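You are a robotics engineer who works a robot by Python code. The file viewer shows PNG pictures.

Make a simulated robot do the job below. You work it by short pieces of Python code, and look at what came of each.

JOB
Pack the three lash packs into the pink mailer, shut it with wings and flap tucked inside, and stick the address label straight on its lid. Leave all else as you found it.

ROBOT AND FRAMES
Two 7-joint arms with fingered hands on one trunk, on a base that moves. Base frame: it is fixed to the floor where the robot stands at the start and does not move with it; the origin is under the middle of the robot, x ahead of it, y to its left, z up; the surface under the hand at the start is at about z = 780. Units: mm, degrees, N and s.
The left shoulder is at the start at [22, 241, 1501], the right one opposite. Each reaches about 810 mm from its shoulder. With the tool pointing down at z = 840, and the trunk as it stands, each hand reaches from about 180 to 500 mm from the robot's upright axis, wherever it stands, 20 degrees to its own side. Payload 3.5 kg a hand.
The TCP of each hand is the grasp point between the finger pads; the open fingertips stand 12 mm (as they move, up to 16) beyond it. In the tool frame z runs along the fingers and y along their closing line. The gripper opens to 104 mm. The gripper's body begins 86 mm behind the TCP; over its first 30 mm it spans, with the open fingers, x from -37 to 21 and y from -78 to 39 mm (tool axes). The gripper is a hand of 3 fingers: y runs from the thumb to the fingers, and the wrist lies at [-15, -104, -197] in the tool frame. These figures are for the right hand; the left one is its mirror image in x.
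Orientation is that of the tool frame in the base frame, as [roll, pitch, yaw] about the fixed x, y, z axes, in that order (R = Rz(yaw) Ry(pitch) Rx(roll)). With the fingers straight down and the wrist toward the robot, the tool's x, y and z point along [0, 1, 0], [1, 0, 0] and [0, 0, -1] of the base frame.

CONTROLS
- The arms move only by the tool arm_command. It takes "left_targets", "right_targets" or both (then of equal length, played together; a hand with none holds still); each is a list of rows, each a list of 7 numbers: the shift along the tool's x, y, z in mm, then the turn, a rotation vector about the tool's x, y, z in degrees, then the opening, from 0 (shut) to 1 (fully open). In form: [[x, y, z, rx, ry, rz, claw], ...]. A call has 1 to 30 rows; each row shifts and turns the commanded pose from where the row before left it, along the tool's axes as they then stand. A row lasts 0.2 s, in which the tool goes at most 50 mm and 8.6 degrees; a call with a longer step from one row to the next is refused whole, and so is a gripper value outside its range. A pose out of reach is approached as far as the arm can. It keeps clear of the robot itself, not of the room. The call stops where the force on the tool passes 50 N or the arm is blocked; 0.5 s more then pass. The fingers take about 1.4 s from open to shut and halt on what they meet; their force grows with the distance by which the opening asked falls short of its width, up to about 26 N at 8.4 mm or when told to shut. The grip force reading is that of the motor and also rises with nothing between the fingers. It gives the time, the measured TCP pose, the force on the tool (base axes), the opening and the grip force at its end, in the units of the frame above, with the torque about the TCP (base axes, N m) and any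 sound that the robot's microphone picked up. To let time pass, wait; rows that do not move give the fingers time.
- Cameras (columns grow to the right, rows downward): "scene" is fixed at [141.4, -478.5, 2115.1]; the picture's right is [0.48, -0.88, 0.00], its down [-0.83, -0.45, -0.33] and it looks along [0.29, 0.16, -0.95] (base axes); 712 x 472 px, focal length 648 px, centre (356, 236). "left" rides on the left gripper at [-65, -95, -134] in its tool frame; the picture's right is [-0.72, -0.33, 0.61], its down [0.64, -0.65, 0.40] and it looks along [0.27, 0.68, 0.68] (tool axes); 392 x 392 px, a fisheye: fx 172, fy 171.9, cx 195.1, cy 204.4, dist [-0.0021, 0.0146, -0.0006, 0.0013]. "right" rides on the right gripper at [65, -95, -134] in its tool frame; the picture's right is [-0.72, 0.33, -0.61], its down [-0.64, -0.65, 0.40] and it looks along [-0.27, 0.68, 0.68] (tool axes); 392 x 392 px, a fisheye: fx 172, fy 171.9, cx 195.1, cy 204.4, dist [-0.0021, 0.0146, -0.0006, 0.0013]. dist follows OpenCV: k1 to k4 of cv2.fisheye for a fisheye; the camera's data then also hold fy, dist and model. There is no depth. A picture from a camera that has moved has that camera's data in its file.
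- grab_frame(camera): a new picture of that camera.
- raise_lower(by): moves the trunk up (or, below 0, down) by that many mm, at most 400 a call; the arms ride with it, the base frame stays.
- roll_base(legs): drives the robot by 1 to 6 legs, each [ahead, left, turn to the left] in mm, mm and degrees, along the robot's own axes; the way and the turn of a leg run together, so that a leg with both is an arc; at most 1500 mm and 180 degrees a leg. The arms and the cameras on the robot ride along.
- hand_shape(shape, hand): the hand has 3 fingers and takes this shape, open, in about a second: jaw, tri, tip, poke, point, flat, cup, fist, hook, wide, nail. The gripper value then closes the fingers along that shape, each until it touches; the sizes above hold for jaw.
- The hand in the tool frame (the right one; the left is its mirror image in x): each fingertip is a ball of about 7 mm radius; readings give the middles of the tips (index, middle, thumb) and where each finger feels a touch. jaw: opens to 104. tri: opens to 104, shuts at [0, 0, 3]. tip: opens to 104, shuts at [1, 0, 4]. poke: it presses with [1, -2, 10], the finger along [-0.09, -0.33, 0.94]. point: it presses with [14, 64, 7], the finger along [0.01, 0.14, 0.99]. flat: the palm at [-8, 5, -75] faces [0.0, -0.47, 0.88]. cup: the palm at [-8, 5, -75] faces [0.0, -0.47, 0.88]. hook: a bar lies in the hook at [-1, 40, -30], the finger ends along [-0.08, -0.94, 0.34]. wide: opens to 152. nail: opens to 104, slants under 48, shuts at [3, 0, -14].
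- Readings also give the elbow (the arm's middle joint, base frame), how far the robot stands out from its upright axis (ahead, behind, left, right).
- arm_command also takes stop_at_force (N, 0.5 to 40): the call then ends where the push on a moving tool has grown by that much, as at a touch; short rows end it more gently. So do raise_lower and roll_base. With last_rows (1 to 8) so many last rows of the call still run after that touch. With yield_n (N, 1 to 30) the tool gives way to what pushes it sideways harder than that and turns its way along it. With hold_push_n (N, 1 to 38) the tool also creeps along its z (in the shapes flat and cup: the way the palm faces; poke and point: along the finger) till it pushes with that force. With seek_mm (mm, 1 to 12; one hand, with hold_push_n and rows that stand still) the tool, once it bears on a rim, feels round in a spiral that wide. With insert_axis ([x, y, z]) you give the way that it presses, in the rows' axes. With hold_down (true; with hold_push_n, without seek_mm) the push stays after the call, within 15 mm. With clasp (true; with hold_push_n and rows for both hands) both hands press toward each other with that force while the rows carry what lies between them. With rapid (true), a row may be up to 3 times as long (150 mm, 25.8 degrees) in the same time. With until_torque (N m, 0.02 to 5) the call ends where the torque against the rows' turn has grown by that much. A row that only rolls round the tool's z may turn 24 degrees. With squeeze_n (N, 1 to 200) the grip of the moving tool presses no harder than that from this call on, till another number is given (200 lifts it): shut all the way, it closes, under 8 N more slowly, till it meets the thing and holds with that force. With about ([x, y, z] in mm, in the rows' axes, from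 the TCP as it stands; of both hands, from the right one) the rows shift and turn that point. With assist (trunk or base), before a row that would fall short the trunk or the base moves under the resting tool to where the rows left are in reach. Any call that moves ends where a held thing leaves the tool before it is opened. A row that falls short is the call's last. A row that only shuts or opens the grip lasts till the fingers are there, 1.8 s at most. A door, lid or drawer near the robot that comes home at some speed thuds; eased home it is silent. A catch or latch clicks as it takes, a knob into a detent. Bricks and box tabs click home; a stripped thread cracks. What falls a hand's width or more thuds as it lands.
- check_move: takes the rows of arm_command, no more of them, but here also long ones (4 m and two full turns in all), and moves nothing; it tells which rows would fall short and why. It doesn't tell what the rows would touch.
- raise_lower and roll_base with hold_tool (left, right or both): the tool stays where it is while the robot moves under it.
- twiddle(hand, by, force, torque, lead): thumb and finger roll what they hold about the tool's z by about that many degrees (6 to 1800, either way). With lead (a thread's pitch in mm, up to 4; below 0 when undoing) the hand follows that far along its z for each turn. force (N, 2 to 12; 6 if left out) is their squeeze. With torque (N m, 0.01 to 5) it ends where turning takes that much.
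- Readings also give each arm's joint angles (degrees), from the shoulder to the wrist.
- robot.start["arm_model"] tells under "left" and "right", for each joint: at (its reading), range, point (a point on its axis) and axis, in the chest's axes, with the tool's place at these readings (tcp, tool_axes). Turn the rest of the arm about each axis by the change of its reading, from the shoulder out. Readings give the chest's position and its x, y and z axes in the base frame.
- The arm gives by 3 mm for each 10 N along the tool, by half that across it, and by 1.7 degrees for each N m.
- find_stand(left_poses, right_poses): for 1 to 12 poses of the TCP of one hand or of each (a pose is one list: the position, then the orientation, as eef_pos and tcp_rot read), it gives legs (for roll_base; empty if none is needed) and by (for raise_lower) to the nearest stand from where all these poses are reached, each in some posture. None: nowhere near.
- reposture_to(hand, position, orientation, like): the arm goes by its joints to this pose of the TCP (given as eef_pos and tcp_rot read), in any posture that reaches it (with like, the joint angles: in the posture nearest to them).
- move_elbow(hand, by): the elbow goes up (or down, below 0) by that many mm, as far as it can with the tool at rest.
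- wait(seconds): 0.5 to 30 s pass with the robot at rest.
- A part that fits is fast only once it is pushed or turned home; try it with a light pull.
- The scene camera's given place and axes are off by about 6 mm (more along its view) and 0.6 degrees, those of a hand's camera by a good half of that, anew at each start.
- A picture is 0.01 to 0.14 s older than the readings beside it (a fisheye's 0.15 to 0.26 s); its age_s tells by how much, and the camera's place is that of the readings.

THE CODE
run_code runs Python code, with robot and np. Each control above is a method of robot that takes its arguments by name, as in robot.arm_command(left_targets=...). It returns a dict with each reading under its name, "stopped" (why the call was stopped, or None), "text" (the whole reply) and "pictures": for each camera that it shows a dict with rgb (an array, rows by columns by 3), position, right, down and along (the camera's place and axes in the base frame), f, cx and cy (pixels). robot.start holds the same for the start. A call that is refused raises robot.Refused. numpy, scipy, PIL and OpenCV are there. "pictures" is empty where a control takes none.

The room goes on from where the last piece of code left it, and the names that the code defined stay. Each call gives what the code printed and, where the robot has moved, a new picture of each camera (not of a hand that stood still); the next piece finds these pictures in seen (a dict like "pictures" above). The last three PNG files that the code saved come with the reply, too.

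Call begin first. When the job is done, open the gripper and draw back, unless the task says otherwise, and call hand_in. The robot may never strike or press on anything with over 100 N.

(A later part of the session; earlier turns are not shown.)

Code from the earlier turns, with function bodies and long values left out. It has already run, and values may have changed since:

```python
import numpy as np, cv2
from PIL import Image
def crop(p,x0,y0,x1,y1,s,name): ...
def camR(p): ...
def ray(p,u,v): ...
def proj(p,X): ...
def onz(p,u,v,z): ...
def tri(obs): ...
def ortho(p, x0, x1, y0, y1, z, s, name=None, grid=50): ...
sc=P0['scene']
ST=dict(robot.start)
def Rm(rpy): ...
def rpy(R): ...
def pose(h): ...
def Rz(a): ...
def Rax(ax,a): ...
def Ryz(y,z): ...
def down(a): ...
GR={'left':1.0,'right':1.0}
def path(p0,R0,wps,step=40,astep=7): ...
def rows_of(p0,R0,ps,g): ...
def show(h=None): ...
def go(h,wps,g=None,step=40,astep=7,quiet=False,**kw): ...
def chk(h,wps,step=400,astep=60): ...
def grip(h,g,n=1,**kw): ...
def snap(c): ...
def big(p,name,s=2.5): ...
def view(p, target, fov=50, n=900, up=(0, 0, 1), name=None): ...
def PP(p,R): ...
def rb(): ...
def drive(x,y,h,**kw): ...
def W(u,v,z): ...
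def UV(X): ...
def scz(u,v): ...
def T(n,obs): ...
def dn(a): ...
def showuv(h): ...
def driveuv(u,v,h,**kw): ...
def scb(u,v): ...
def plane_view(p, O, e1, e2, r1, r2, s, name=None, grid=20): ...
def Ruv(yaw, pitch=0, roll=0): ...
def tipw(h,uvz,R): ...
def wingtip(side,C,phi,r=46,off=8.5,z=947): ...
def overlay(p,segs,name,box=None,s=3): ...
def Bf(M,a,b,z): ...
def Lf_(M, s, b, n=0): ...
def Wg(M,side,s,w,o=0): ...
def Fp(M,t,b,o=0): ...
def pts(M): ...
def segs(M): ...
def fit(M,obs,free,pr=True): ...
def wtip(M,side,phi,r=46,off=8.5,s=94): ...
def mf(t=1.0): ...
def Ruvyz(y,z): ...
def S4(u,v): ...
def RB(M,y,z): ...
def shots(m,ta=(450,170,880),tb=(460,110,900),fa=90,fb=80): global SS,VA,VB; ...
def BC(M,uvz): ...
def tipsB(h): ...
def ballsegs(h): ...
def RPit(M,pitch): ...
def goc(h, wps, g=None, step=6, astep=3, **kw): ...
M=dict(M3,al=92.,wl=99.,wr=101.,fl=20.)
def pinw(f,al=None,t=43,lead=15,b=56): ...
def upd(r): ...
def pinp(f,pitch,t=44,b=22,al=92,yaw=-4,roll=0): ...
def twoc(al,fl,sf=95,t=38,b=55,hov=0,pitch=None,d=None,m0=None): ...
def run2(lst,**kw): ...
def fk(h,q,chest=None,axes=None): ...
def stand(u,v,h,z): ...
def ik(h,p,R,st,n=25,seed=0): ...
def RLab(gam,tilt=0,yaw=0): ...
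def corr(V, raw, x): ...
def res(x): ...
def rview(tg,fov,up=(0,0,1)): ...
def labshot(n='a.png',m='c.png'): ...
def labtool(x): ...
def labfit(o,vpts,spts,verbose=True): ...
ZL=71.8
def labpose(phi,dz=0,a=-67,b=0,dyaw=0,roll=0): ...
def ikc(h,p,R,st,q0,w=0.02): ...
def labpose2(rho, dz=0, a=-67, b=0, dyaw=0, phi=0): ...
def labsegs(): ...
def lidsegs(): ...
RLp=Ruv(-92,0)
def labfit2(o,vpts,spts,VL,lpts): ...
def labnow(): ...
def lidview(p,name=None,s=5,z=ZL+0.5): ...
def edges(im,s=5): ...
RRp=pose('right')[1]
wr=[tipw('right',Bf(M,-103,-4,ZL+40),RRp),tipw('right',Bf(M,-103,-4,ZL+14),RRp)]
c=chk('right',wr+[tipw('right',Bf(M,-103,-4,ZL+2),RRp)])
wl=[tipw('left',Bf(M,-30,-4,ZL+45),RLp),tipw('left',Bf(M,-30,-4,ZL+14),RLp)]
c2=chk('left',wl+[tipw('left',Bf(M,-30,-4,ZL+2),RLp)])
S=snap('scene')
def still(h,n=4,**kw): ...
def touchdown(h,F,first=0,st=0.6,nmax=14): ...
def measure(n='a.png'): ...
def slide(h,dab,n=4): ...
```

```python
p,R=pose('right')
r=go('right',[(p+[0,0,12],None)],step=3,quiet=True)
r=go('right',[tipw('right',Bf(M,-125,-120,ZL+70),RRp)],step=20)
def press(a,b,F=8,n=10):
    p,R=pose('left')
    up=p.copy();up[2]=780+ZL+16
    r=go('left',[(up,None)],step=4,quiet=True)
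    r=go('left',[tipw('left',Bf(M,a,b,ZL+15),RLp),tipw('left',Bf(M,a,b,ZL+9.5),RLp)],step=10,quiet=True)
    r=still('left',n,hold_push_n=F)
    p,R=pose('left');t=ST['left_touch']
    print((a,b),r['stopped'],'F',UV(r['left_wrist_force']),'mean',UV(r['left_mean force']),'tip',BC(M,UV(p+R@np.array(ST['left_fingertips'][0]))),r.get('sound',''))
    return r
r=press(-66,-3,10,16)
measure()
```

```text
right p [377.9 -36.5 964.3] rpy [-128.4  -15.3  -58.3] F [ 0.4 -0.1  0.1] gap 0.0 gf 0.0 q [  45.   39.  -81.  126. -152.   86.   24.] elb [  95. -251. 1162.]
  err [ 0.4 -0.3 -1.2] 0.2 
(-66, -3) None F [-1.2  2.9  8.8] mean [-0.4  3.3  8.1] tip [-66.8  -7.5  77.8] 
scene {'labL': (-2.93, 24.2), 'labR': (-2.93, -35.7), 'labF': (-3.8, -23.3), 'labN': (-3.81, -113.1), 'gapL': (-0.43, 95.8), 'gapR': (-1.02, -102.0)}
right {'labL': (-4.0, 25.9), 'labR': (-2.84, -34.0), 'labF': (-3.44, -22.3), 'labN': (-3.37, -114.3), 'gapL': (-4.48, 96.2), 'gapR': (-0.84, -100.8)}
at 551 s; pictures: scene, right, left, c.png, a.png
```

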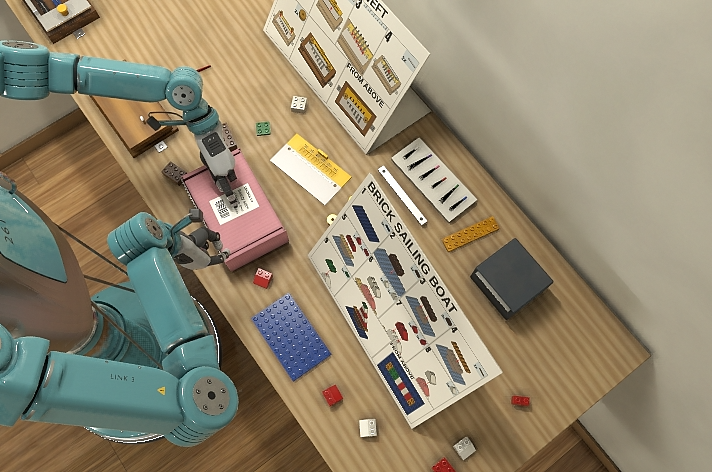

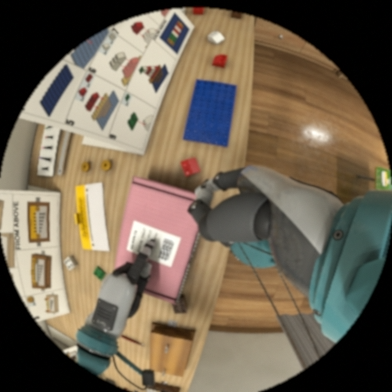

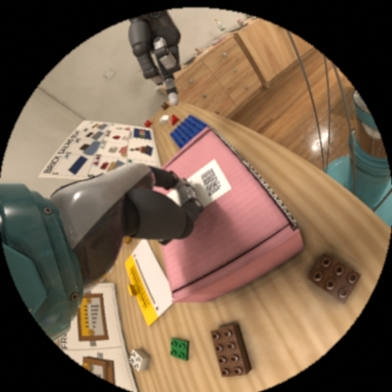

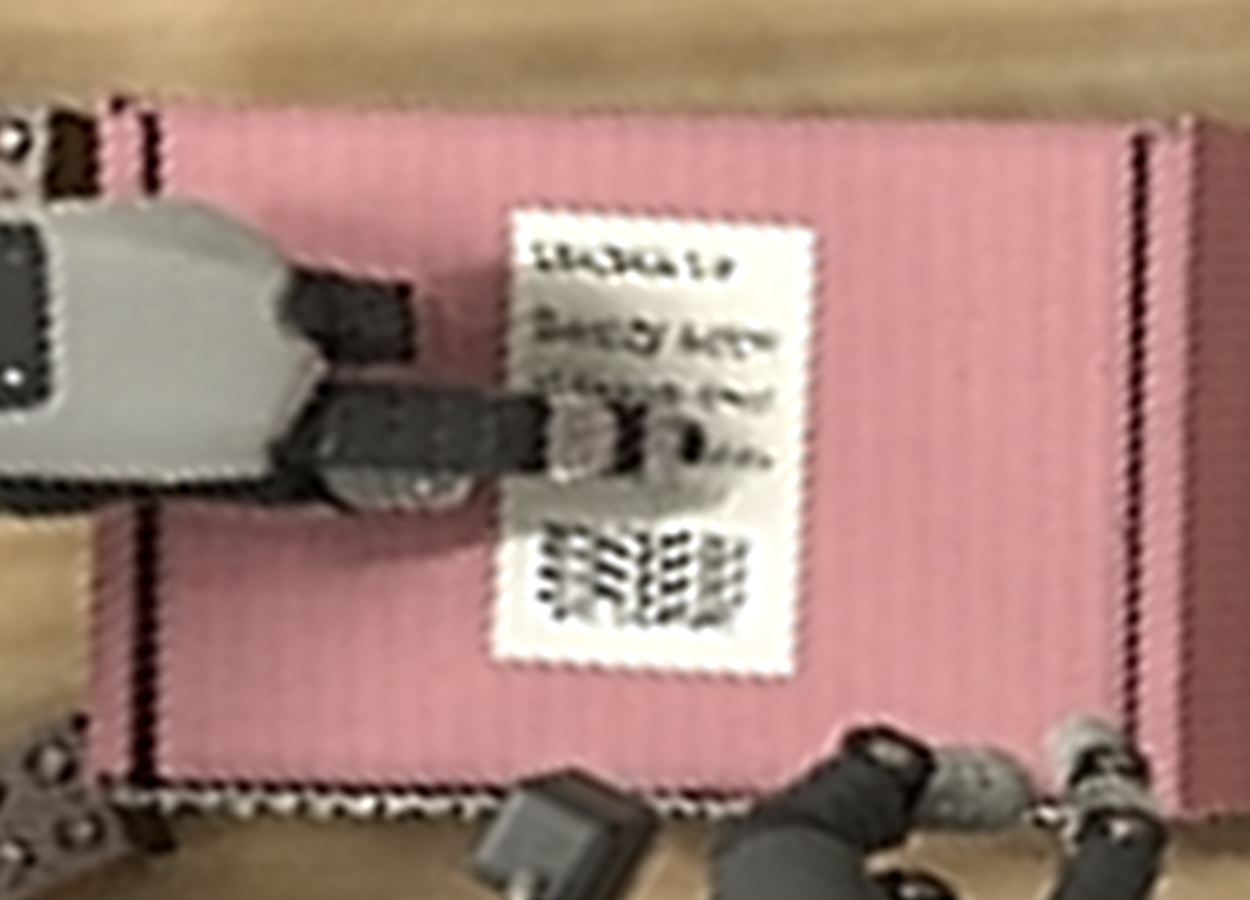

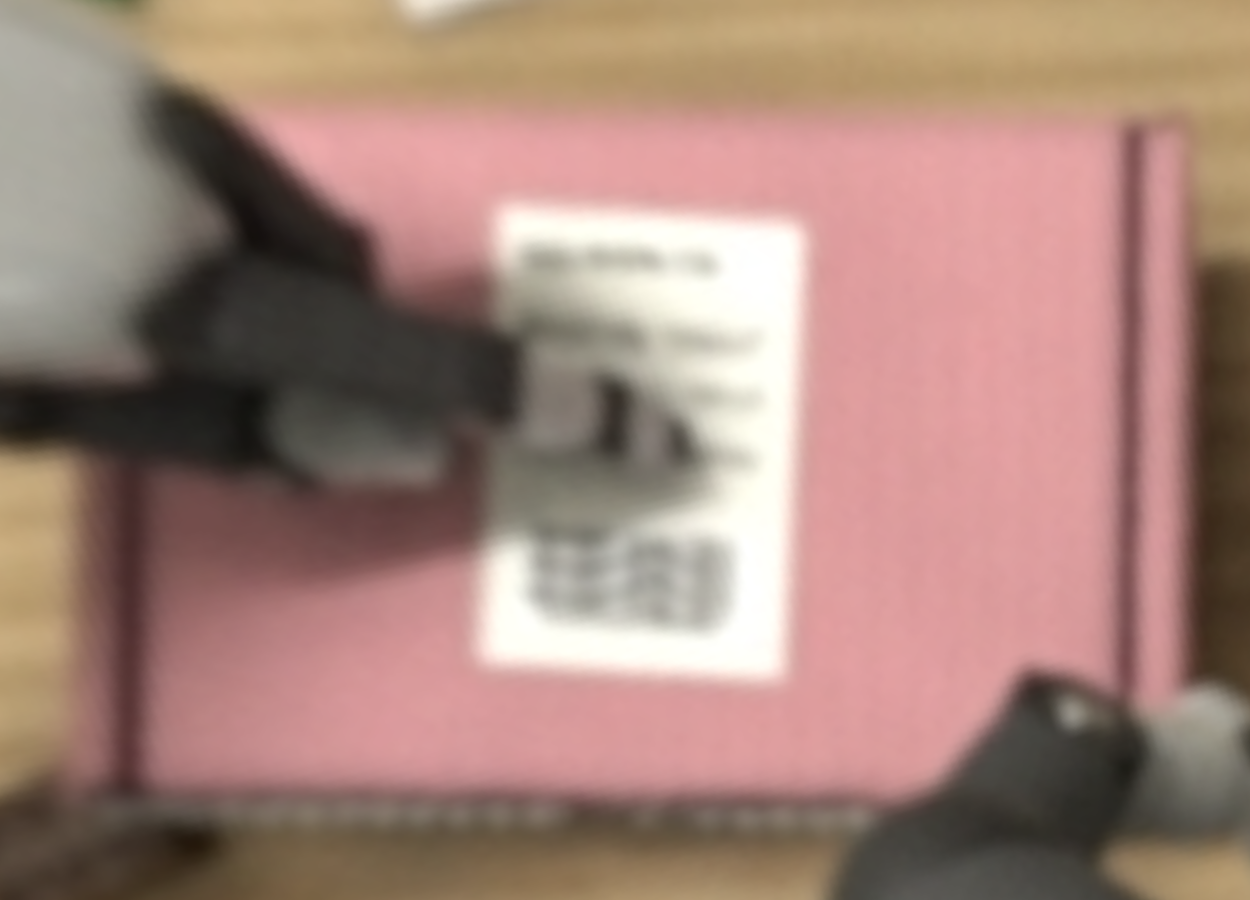

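```python
p,R=pose('left');r=go('left',[(p+[0,0,10],None)],step=3,quiet=True)
r=go('right',[tipw('right',Bf(M,-140,-170,ZL+85),RRp)],step=20)
c=chk('left',[tipw('left',Bf(M,-30,-27,ZL+2),RLp),tipw('left',Bf(M,-104,-24,ZL+2),RLp),tipw('left',Bf(M,-104,20,ZL+2),RLp)])
if 'every row' in c['text']:
    for i,X in enumerate((36,12,-12,-36)):
        for Y in ((-20,0,20) if i%2==0 else (20,0,-20)):
            q=np.array([-66.5,-4+2,0])+Rz(-2.5)@np.array([X,Y,0.])
            r=press(round(q[0],1),round(q[1],1),8,12)
            if r['stopped']: break
    p,R=pose('left');r=go('left',[(p+[0,0,12],None)],step=3,quiet=True)
    r=go('left',[tipw('left',Bf(M,-72,70,ZL+55),RLp)],step=15)
measure()
```

```text
right p [338.8 -72.2 980.1] rpy [-128.3  -15.4  -58.4] F [-0.3  0.2 -0.3] gap 0.0 gf 0.0 q [  44.   50.  -80.  134. -151.   84.   23.] elb [  54. -278. 1187.]
  err [-0.2 -0.7 -0.4] 0.0 
every row is in reach
left fingertips at the last pose, as now bent (base frame): [[447.0, 29.0, 854.0], [500.0, 80.0, 911.0], [458.0, 59.0, 881.0]]
(np.float64(-31.4), np.float64(-23.6)) None F [-1.   3.2  7.5] mean [-0.4  2.3  6. ] tip [-29.8 -28.8  77. ] 
(np.float64(-30.5), np.float64(-3.6)) None F [-1.  1.  7.] mean [-0.4  2.6  6.3] tip [-28.8  -7.6  79.4] 
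(np.float64(-29.7), np.float64(16.4)) None F [-1.3  0.7  8.3] mean [-0.5  1.9  5.7] tip [-30.5  12.1  77.6] 
(np.float64(-53.6), np.float64(17.5)) None F [-1.1  2.6  8.2] mean [-0.7  1.8  6.6] tip [-55.5  16.1  78.2] 
(np.float64(-54.5), np.float64(-2.5)) None F [-1.   3.1  7.9] mean [-0.4  2.2  6.3] tip [-53.9  -6.3  77.6] 
(np.float64(-55.4), np.float64(-22.5)) None F [-1.1  2.7  8.1] mean [-0.7  2.3  6.2] tip [-53.8 -26.   77.6] 
(np.float64(-79.4), np.float64(-21.5)) None F [0.1 1.8 6.9] mean [-0.4  2.4  6.3] tip [-77.7 -25.4  76. ] 
(np.float64(-78.5), np.float64(-1.5)) None F [-0.1  2.4  6.9] mean [-0.1  2.2  6.1] tip [-78.1  -5.5  77. ] 
(np.float64(-77.6), np.float64(18.5)) None F [-0.8  2.3  7.6] mean [-0.6  2.2  6. ] tip [-77.9  15.6  77.1] 
(np.float64(-101.6), np.float64(19.6)) None F [0.  1.9 7. ] mean [-0.5  2.2  6. ] tip [-101.1   17.1   75.3] 
(np.float64(-102.5), np.float64(-0.4)) None F [-1.3  2.   8.4] mean [-0.3  2.   5.7] tip [-103.4   -4.6   76.1] 
(np.float64(-103.3), np.float64(-20.4)) None F [0.9 1.9 8.3] mean [0.  1.9 6. ] tip [-104.9  -23.2   77.5] 
left p [540.1 106.2 906.7] rpy [-179.9    0.   -26.9] F [-0.9  0.3 -0.2] gap 96.0 gf 0.1 q [ 43.  23. -51.  71.  77. -69. -66.] elb [ 437.  416. 1141.]
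  err [-0.7  1.5  0.5] 0.1 
scene {'labL': (-2.77, 24.3), 'labR': (-2.97, -36.0), 'labF': (-3.91, -22.9), 'labN': (-3.8, -112.9), 'gapL': (-0.52, 95.3), 'gapR': (-1.01, -102.3)}
right {'labL': (-2.16, 26.4), 'labR': (-2.55, -35.1), 'labF': (-3.65, -20.4), 'labN': (-3.22, -112.3), 'gapL': (0.1, 97.8), 'gapR': (-0.84, -101.9)}
at 616 s; pictures: scene, right, left, c.png, a.png
```

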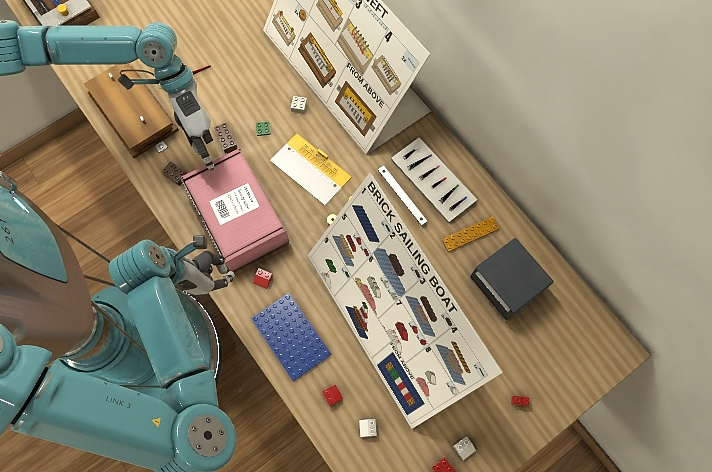

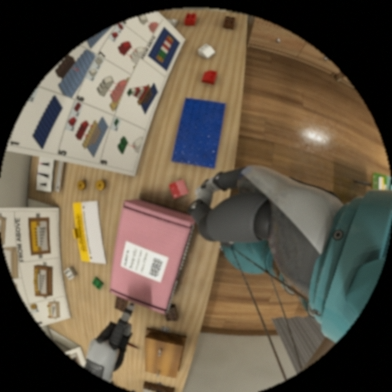

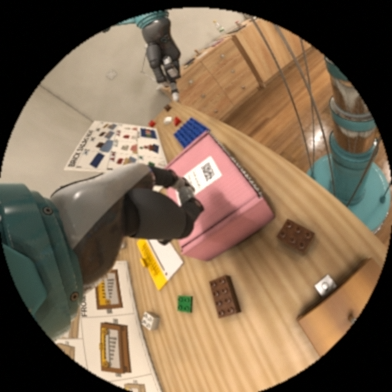

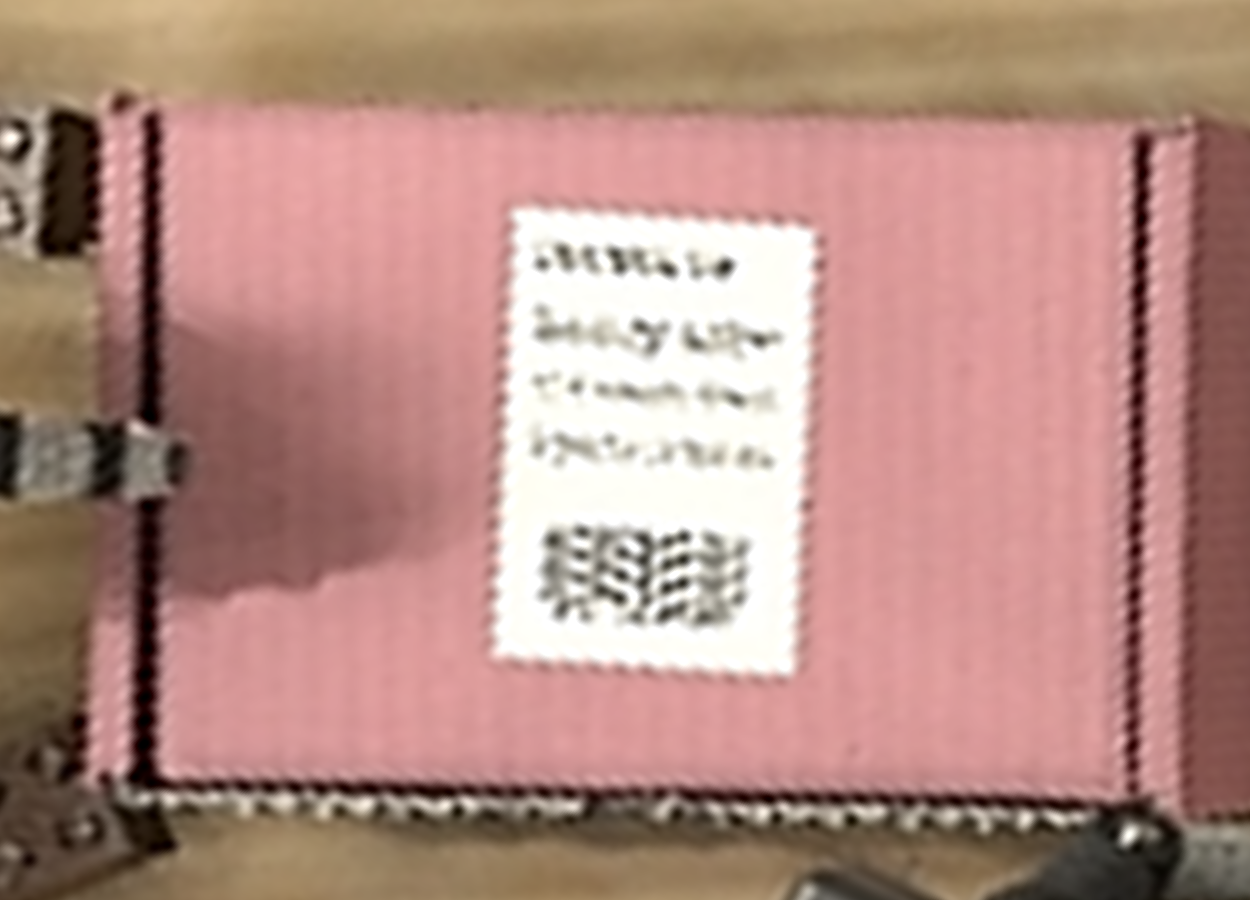

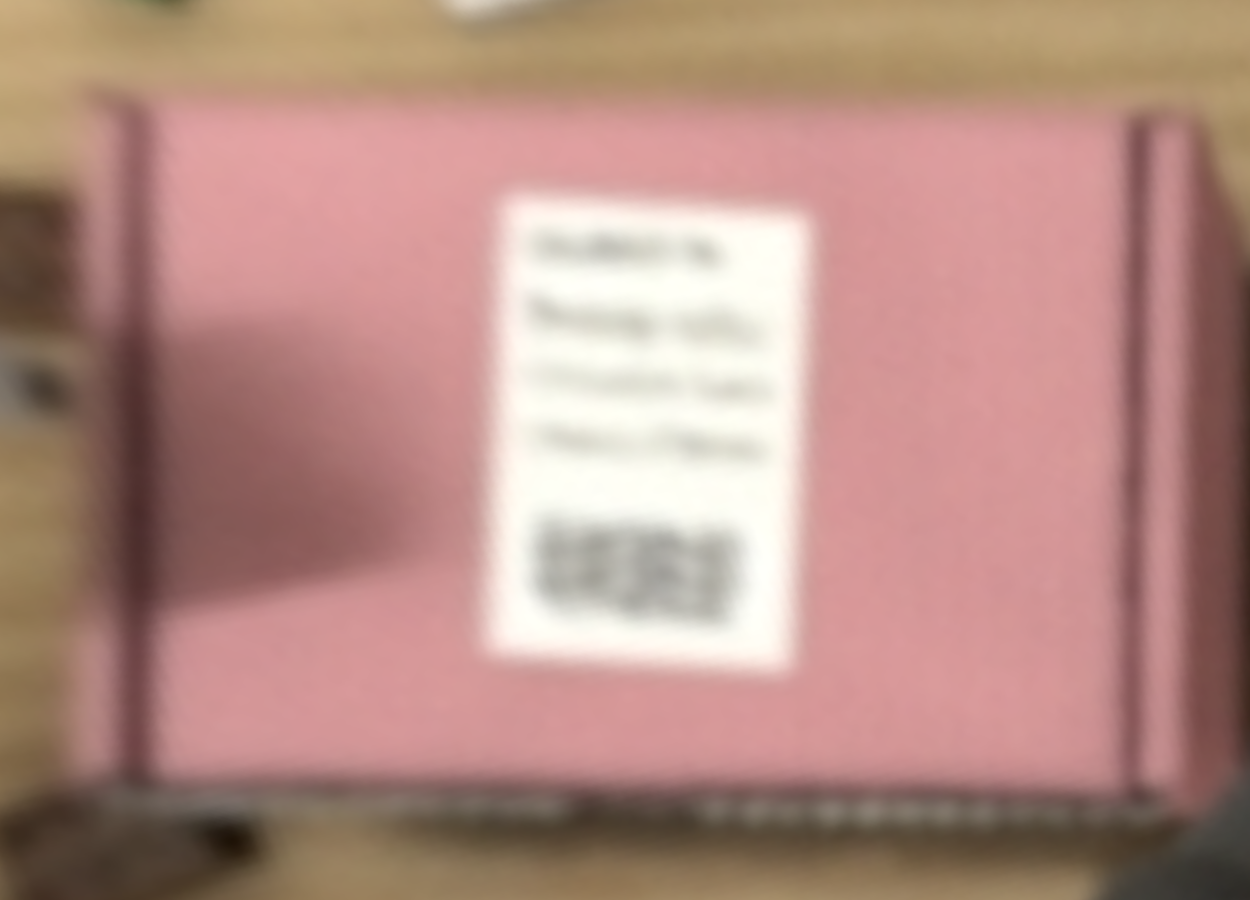

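```python
r=go('left',[tipw('left',Bf(M,-66,0,ZL+20),RLp)],step=15,quiet=True)
r=press(-66,0,14,22)
p,R=pose('left');r=go('left',[(p+[0,0,14],None)],step=3,quiet=True)
wl=[tipw('left',Bf(M,-70,30,ZL+90),RLp),tipw('left',(330,300,990),RLp)]
c=chk('left',wl)
r=go('left',wl,step=25)
r=driveuv(-150,225,0)
for h in ('left','right'):
    r=upd(robot.hand_shape(shape='jaw',hand=h));GR[h]=1.0;showuv(h);print(ST[h+'_finger_gap'])
measure('x.png')
VR=rview(Bf(M,-67,0,40),55);Image.fromarray(VR['rgb']).save('a.png')
VL=view(snap('left'),W(*Bf(M,-67,0,40)),55,name='b.png')
S=snap('scene');crop(S,140,110,340,310,4.5,'c.png')
```

```text
(-66, 0) None F [-2.4  3.1 12.1] mean [-0.7  3.6 12.1] tip [-67.2  -5.6  77.8] 
every row is in reach
left fingertips at the last pose, as now bent (base frame): [[427.0, 133.0, 990.0], [478.0, 183.0, 1047.0], [436.0, 163.0, 1017.0]]
left p [464.4 181.8 990.1] rpy [-179.9    0.   -26.9] F [0.1 0.8 0.5] gap 96.1 gf 0.1 q [ 33.  43. -45. 111.  78. -74. -46.] elb [ 424.  525. 1158.]
  err [-1.7  0.8  0.7] 0.1 
None [-40.1 262.9 -25.5]
uv [-147.4  221.3    0. ]
left uv [208.8 362.1 990. ] y [  -3. -100.   -0.] z [  -1.    0. -100.] tips [200.2 302.7 987.2] [218.  310.9 985.9] [208.5 415.2 987.4] elb [  25.  654. 1155.] Fuv [ 0.  -0.8 -0.4]
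95.1
right uv [203.5  78.7 980.9] y [-17. -63. -76.] z [ 57.  56. -60.] tips [200.9  39.7 935.7] [188.6  54.7 937.6] [ 215.7  113.4 1020.8] elb [  33. -230. 1191.] Fuv [-0.2  0.1  0.6]
91.6
scene {'labL': (-2.84, 24.3), 'labR': (-2.94, -36.1), 'labF': (-3.84, -22.8), 'labN': (-3.78, -112.8), 'gapL': (-0.72, 95.2), 'gapR': (-0.97, -102.4)}
right {'labL': (-1.81, 26.2), 'labR': (-2.31, -35.5), 'labF': (-4.17, -17.4), 'labN': (-3.74, -111.1), 'gapL': (0.03, 97.5), 'gapR': (-0.77, -102.3)}
at 633 s; pictures: scene, right, left, a.png, b.png, c.png
```

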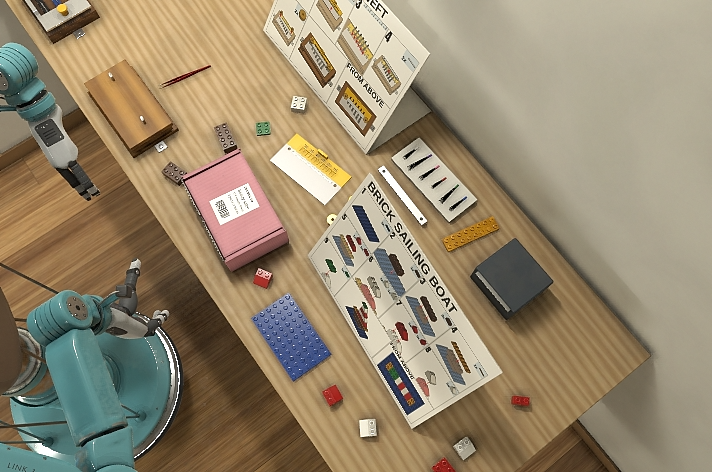

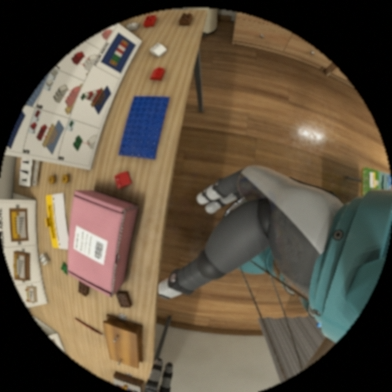

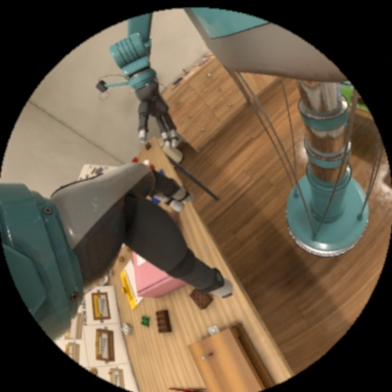

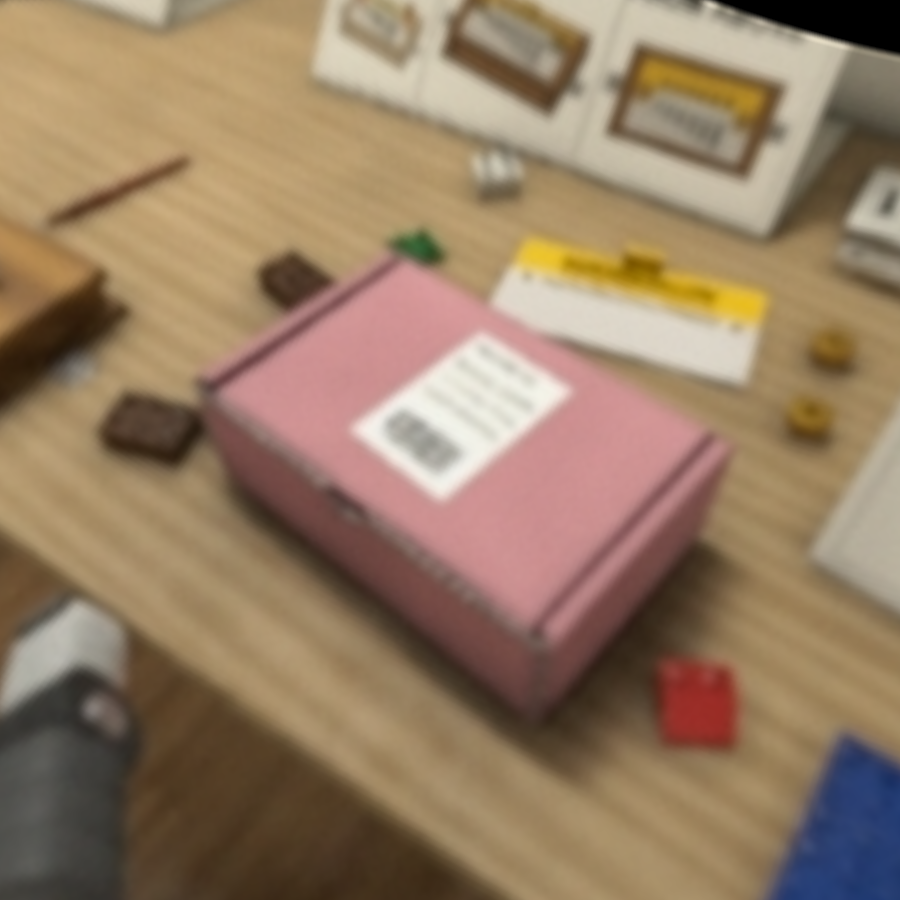

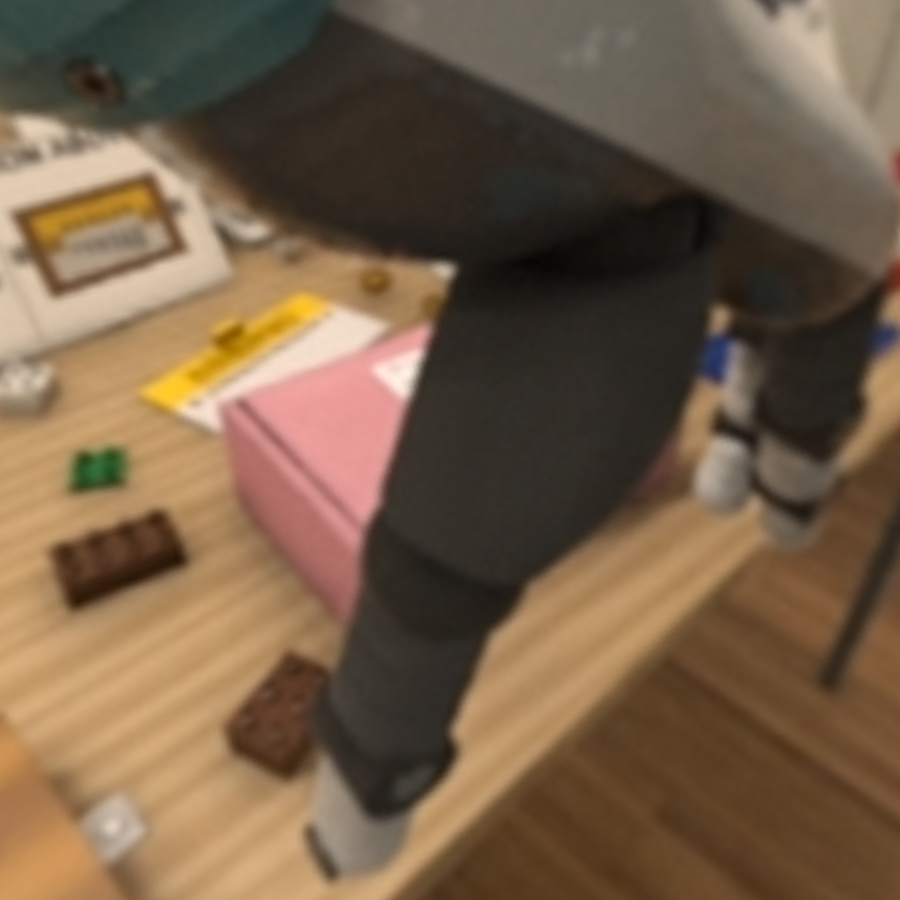

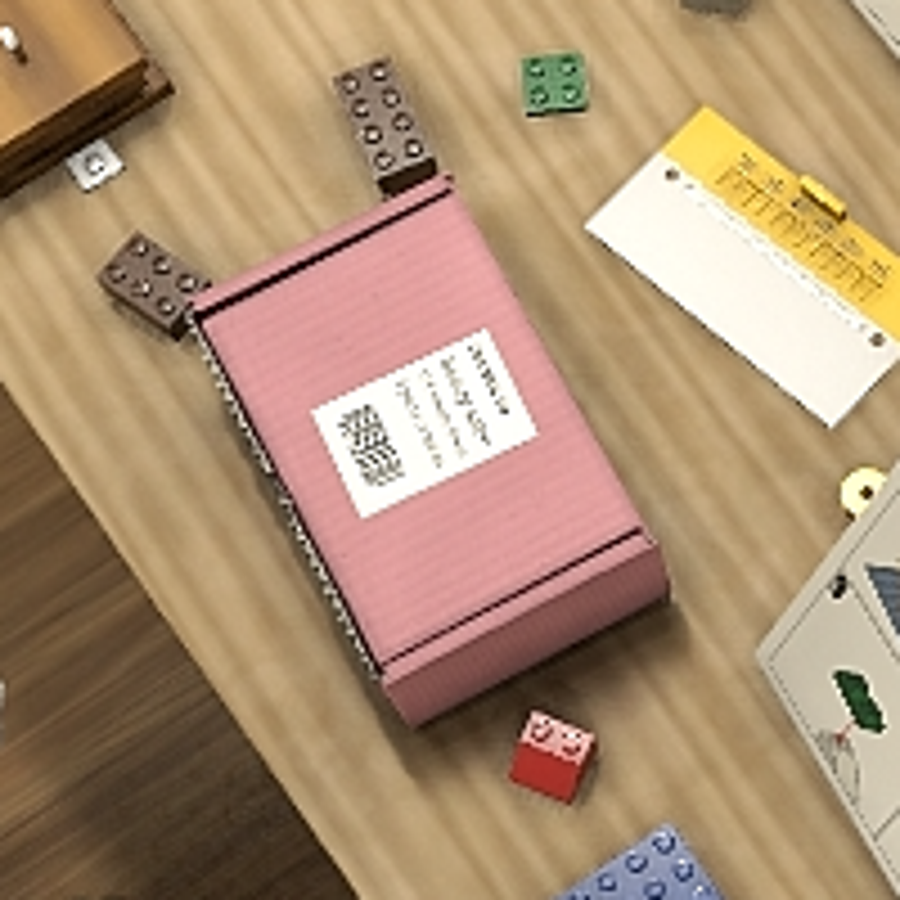

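```python
r=mf(5)
S=snap('scene')
s0=sc['rgb'] if isinstance(sc,dict) else sc
Image.fromarray(np.vstack([s0,S['rgb']])).resize((1068,1416),Image.BICUBIC).save('a.png')
d=np.abs(cv2.GaussianBlur(s0.astype(np.float32),(0,0),1)-cv2.GaussianBlur(S['rgb'].astype(np.float32),(0,0),1)).max(-1)
Image.fromarray(np.clip(d*3,0,255).astype(np.uint8)).resize((1424,944)).save('b.png')
print({k:tuple(map(float,v)) for k,v in edges(lidview(S)).items()})
```

```text
meanF L [ 0.1 -0.  -0.1] R [ 0. -0. -0.] touch None None
{'labL': (-2.86, 24.3), 'labR': (-2.94, -36.1), 'labF': (-3.86, -22.8), 'labN': (-3.77, -112.8), 'gapL': (-0.73, 95.2), 'gapR': (-0.97, -102.4)}
at 640 s; pictures: scene, a.png, b.png
```

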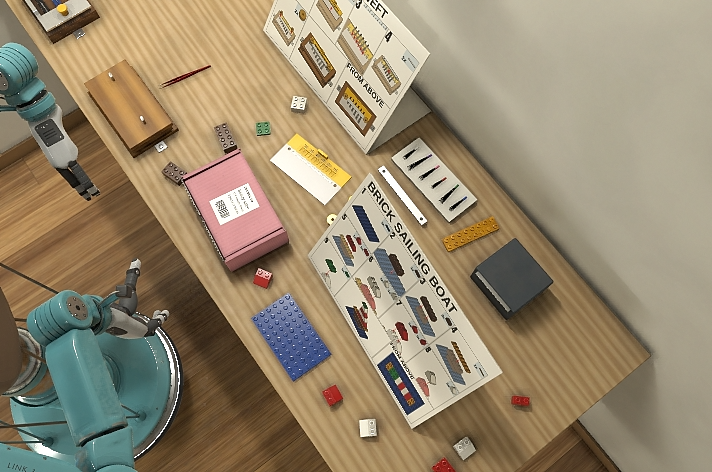

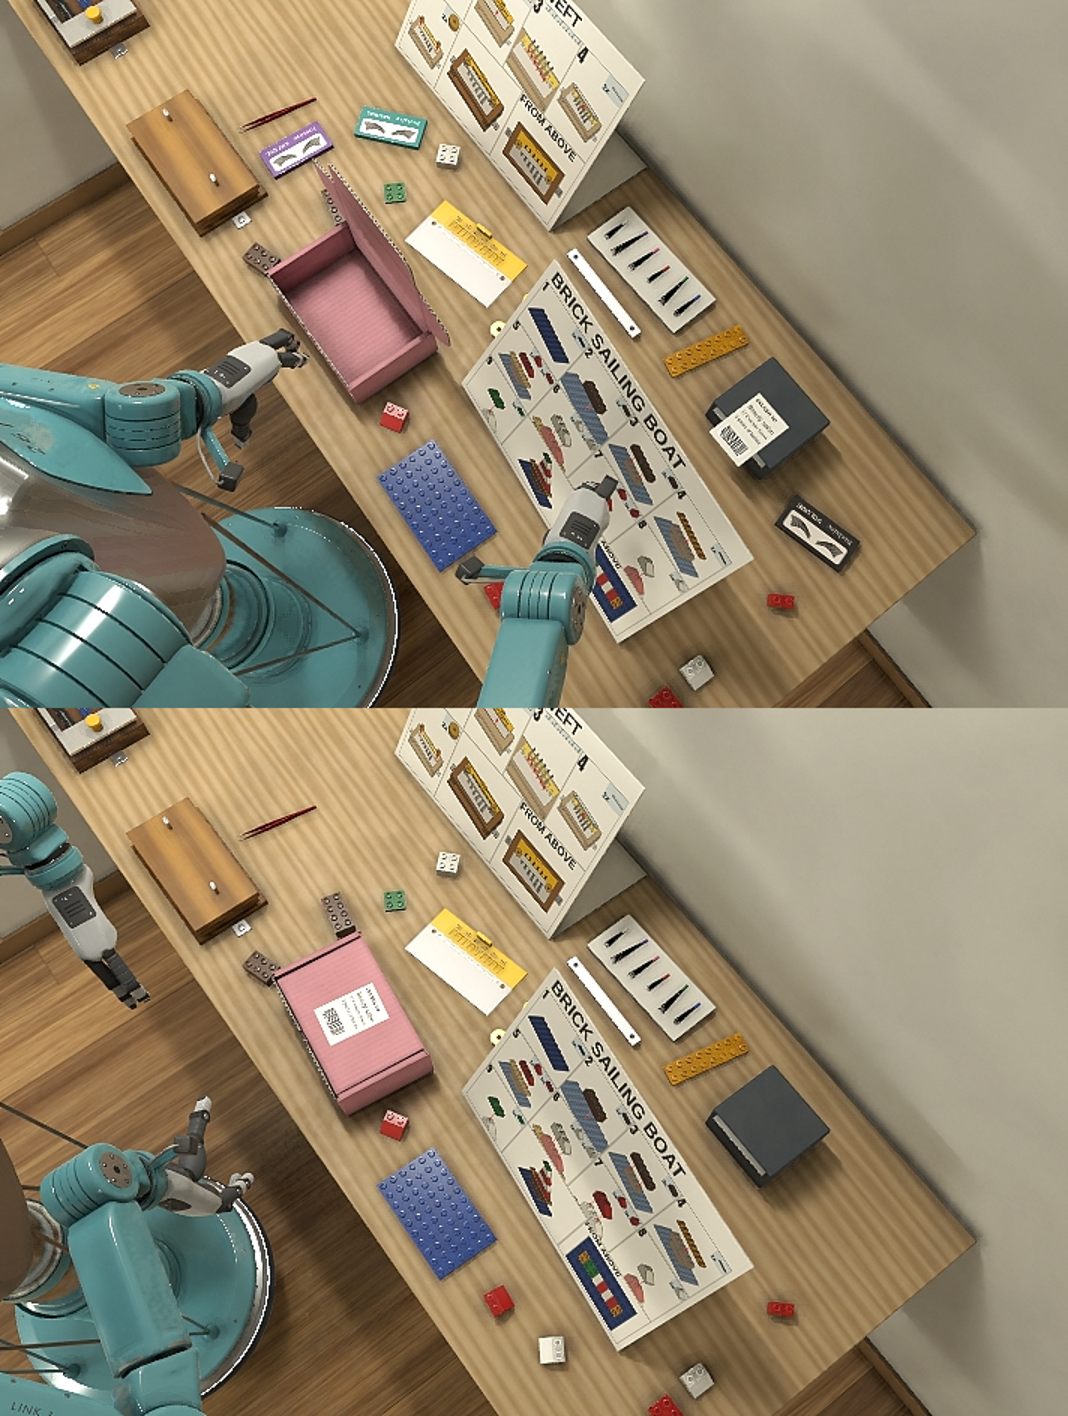

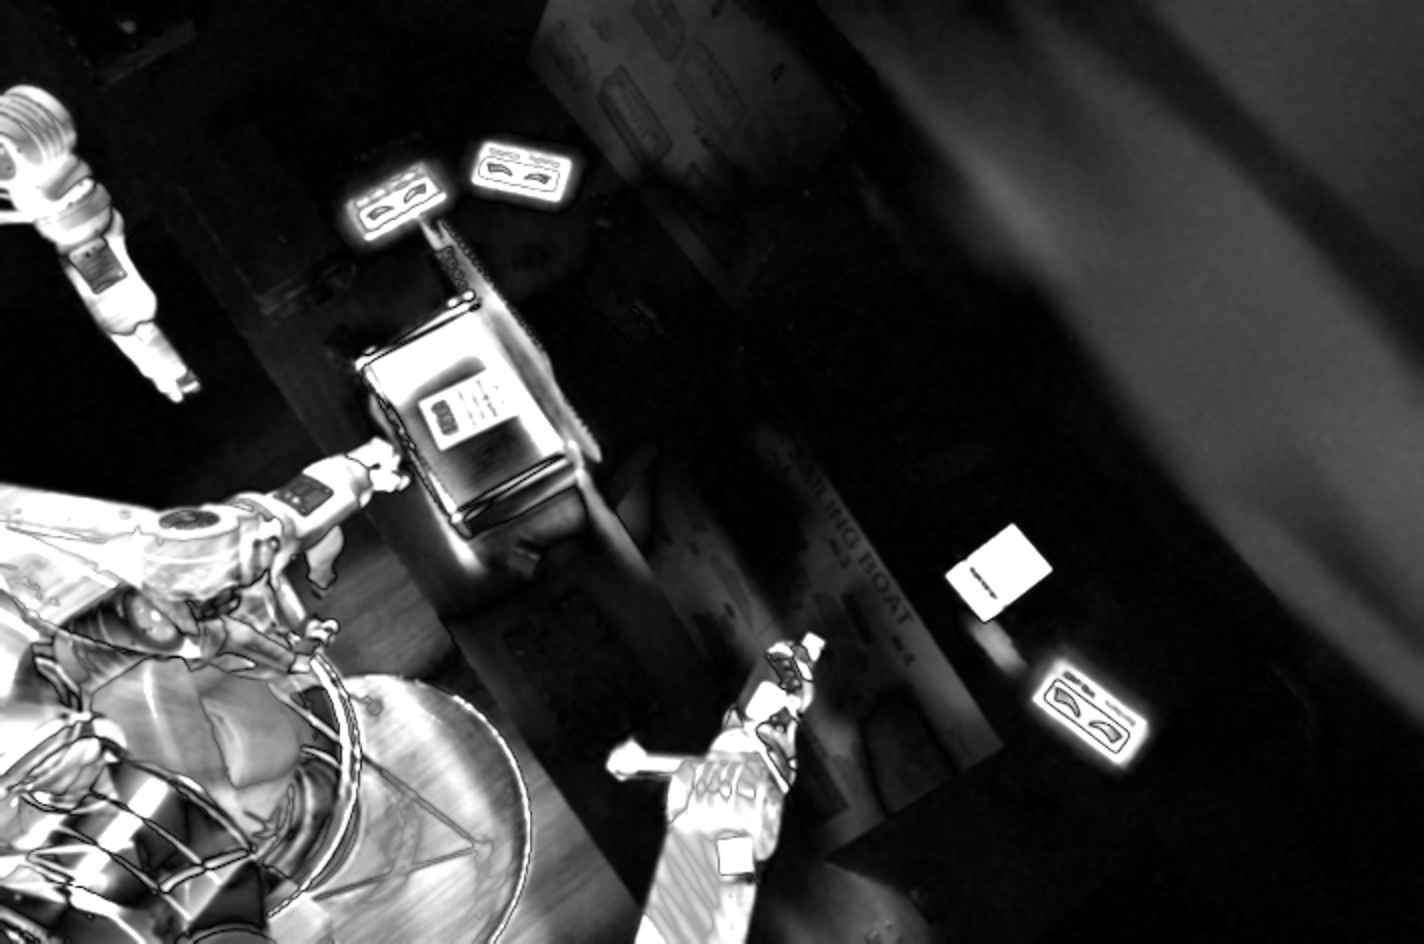

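Request:
hand_in()

```text
Handed in.
```

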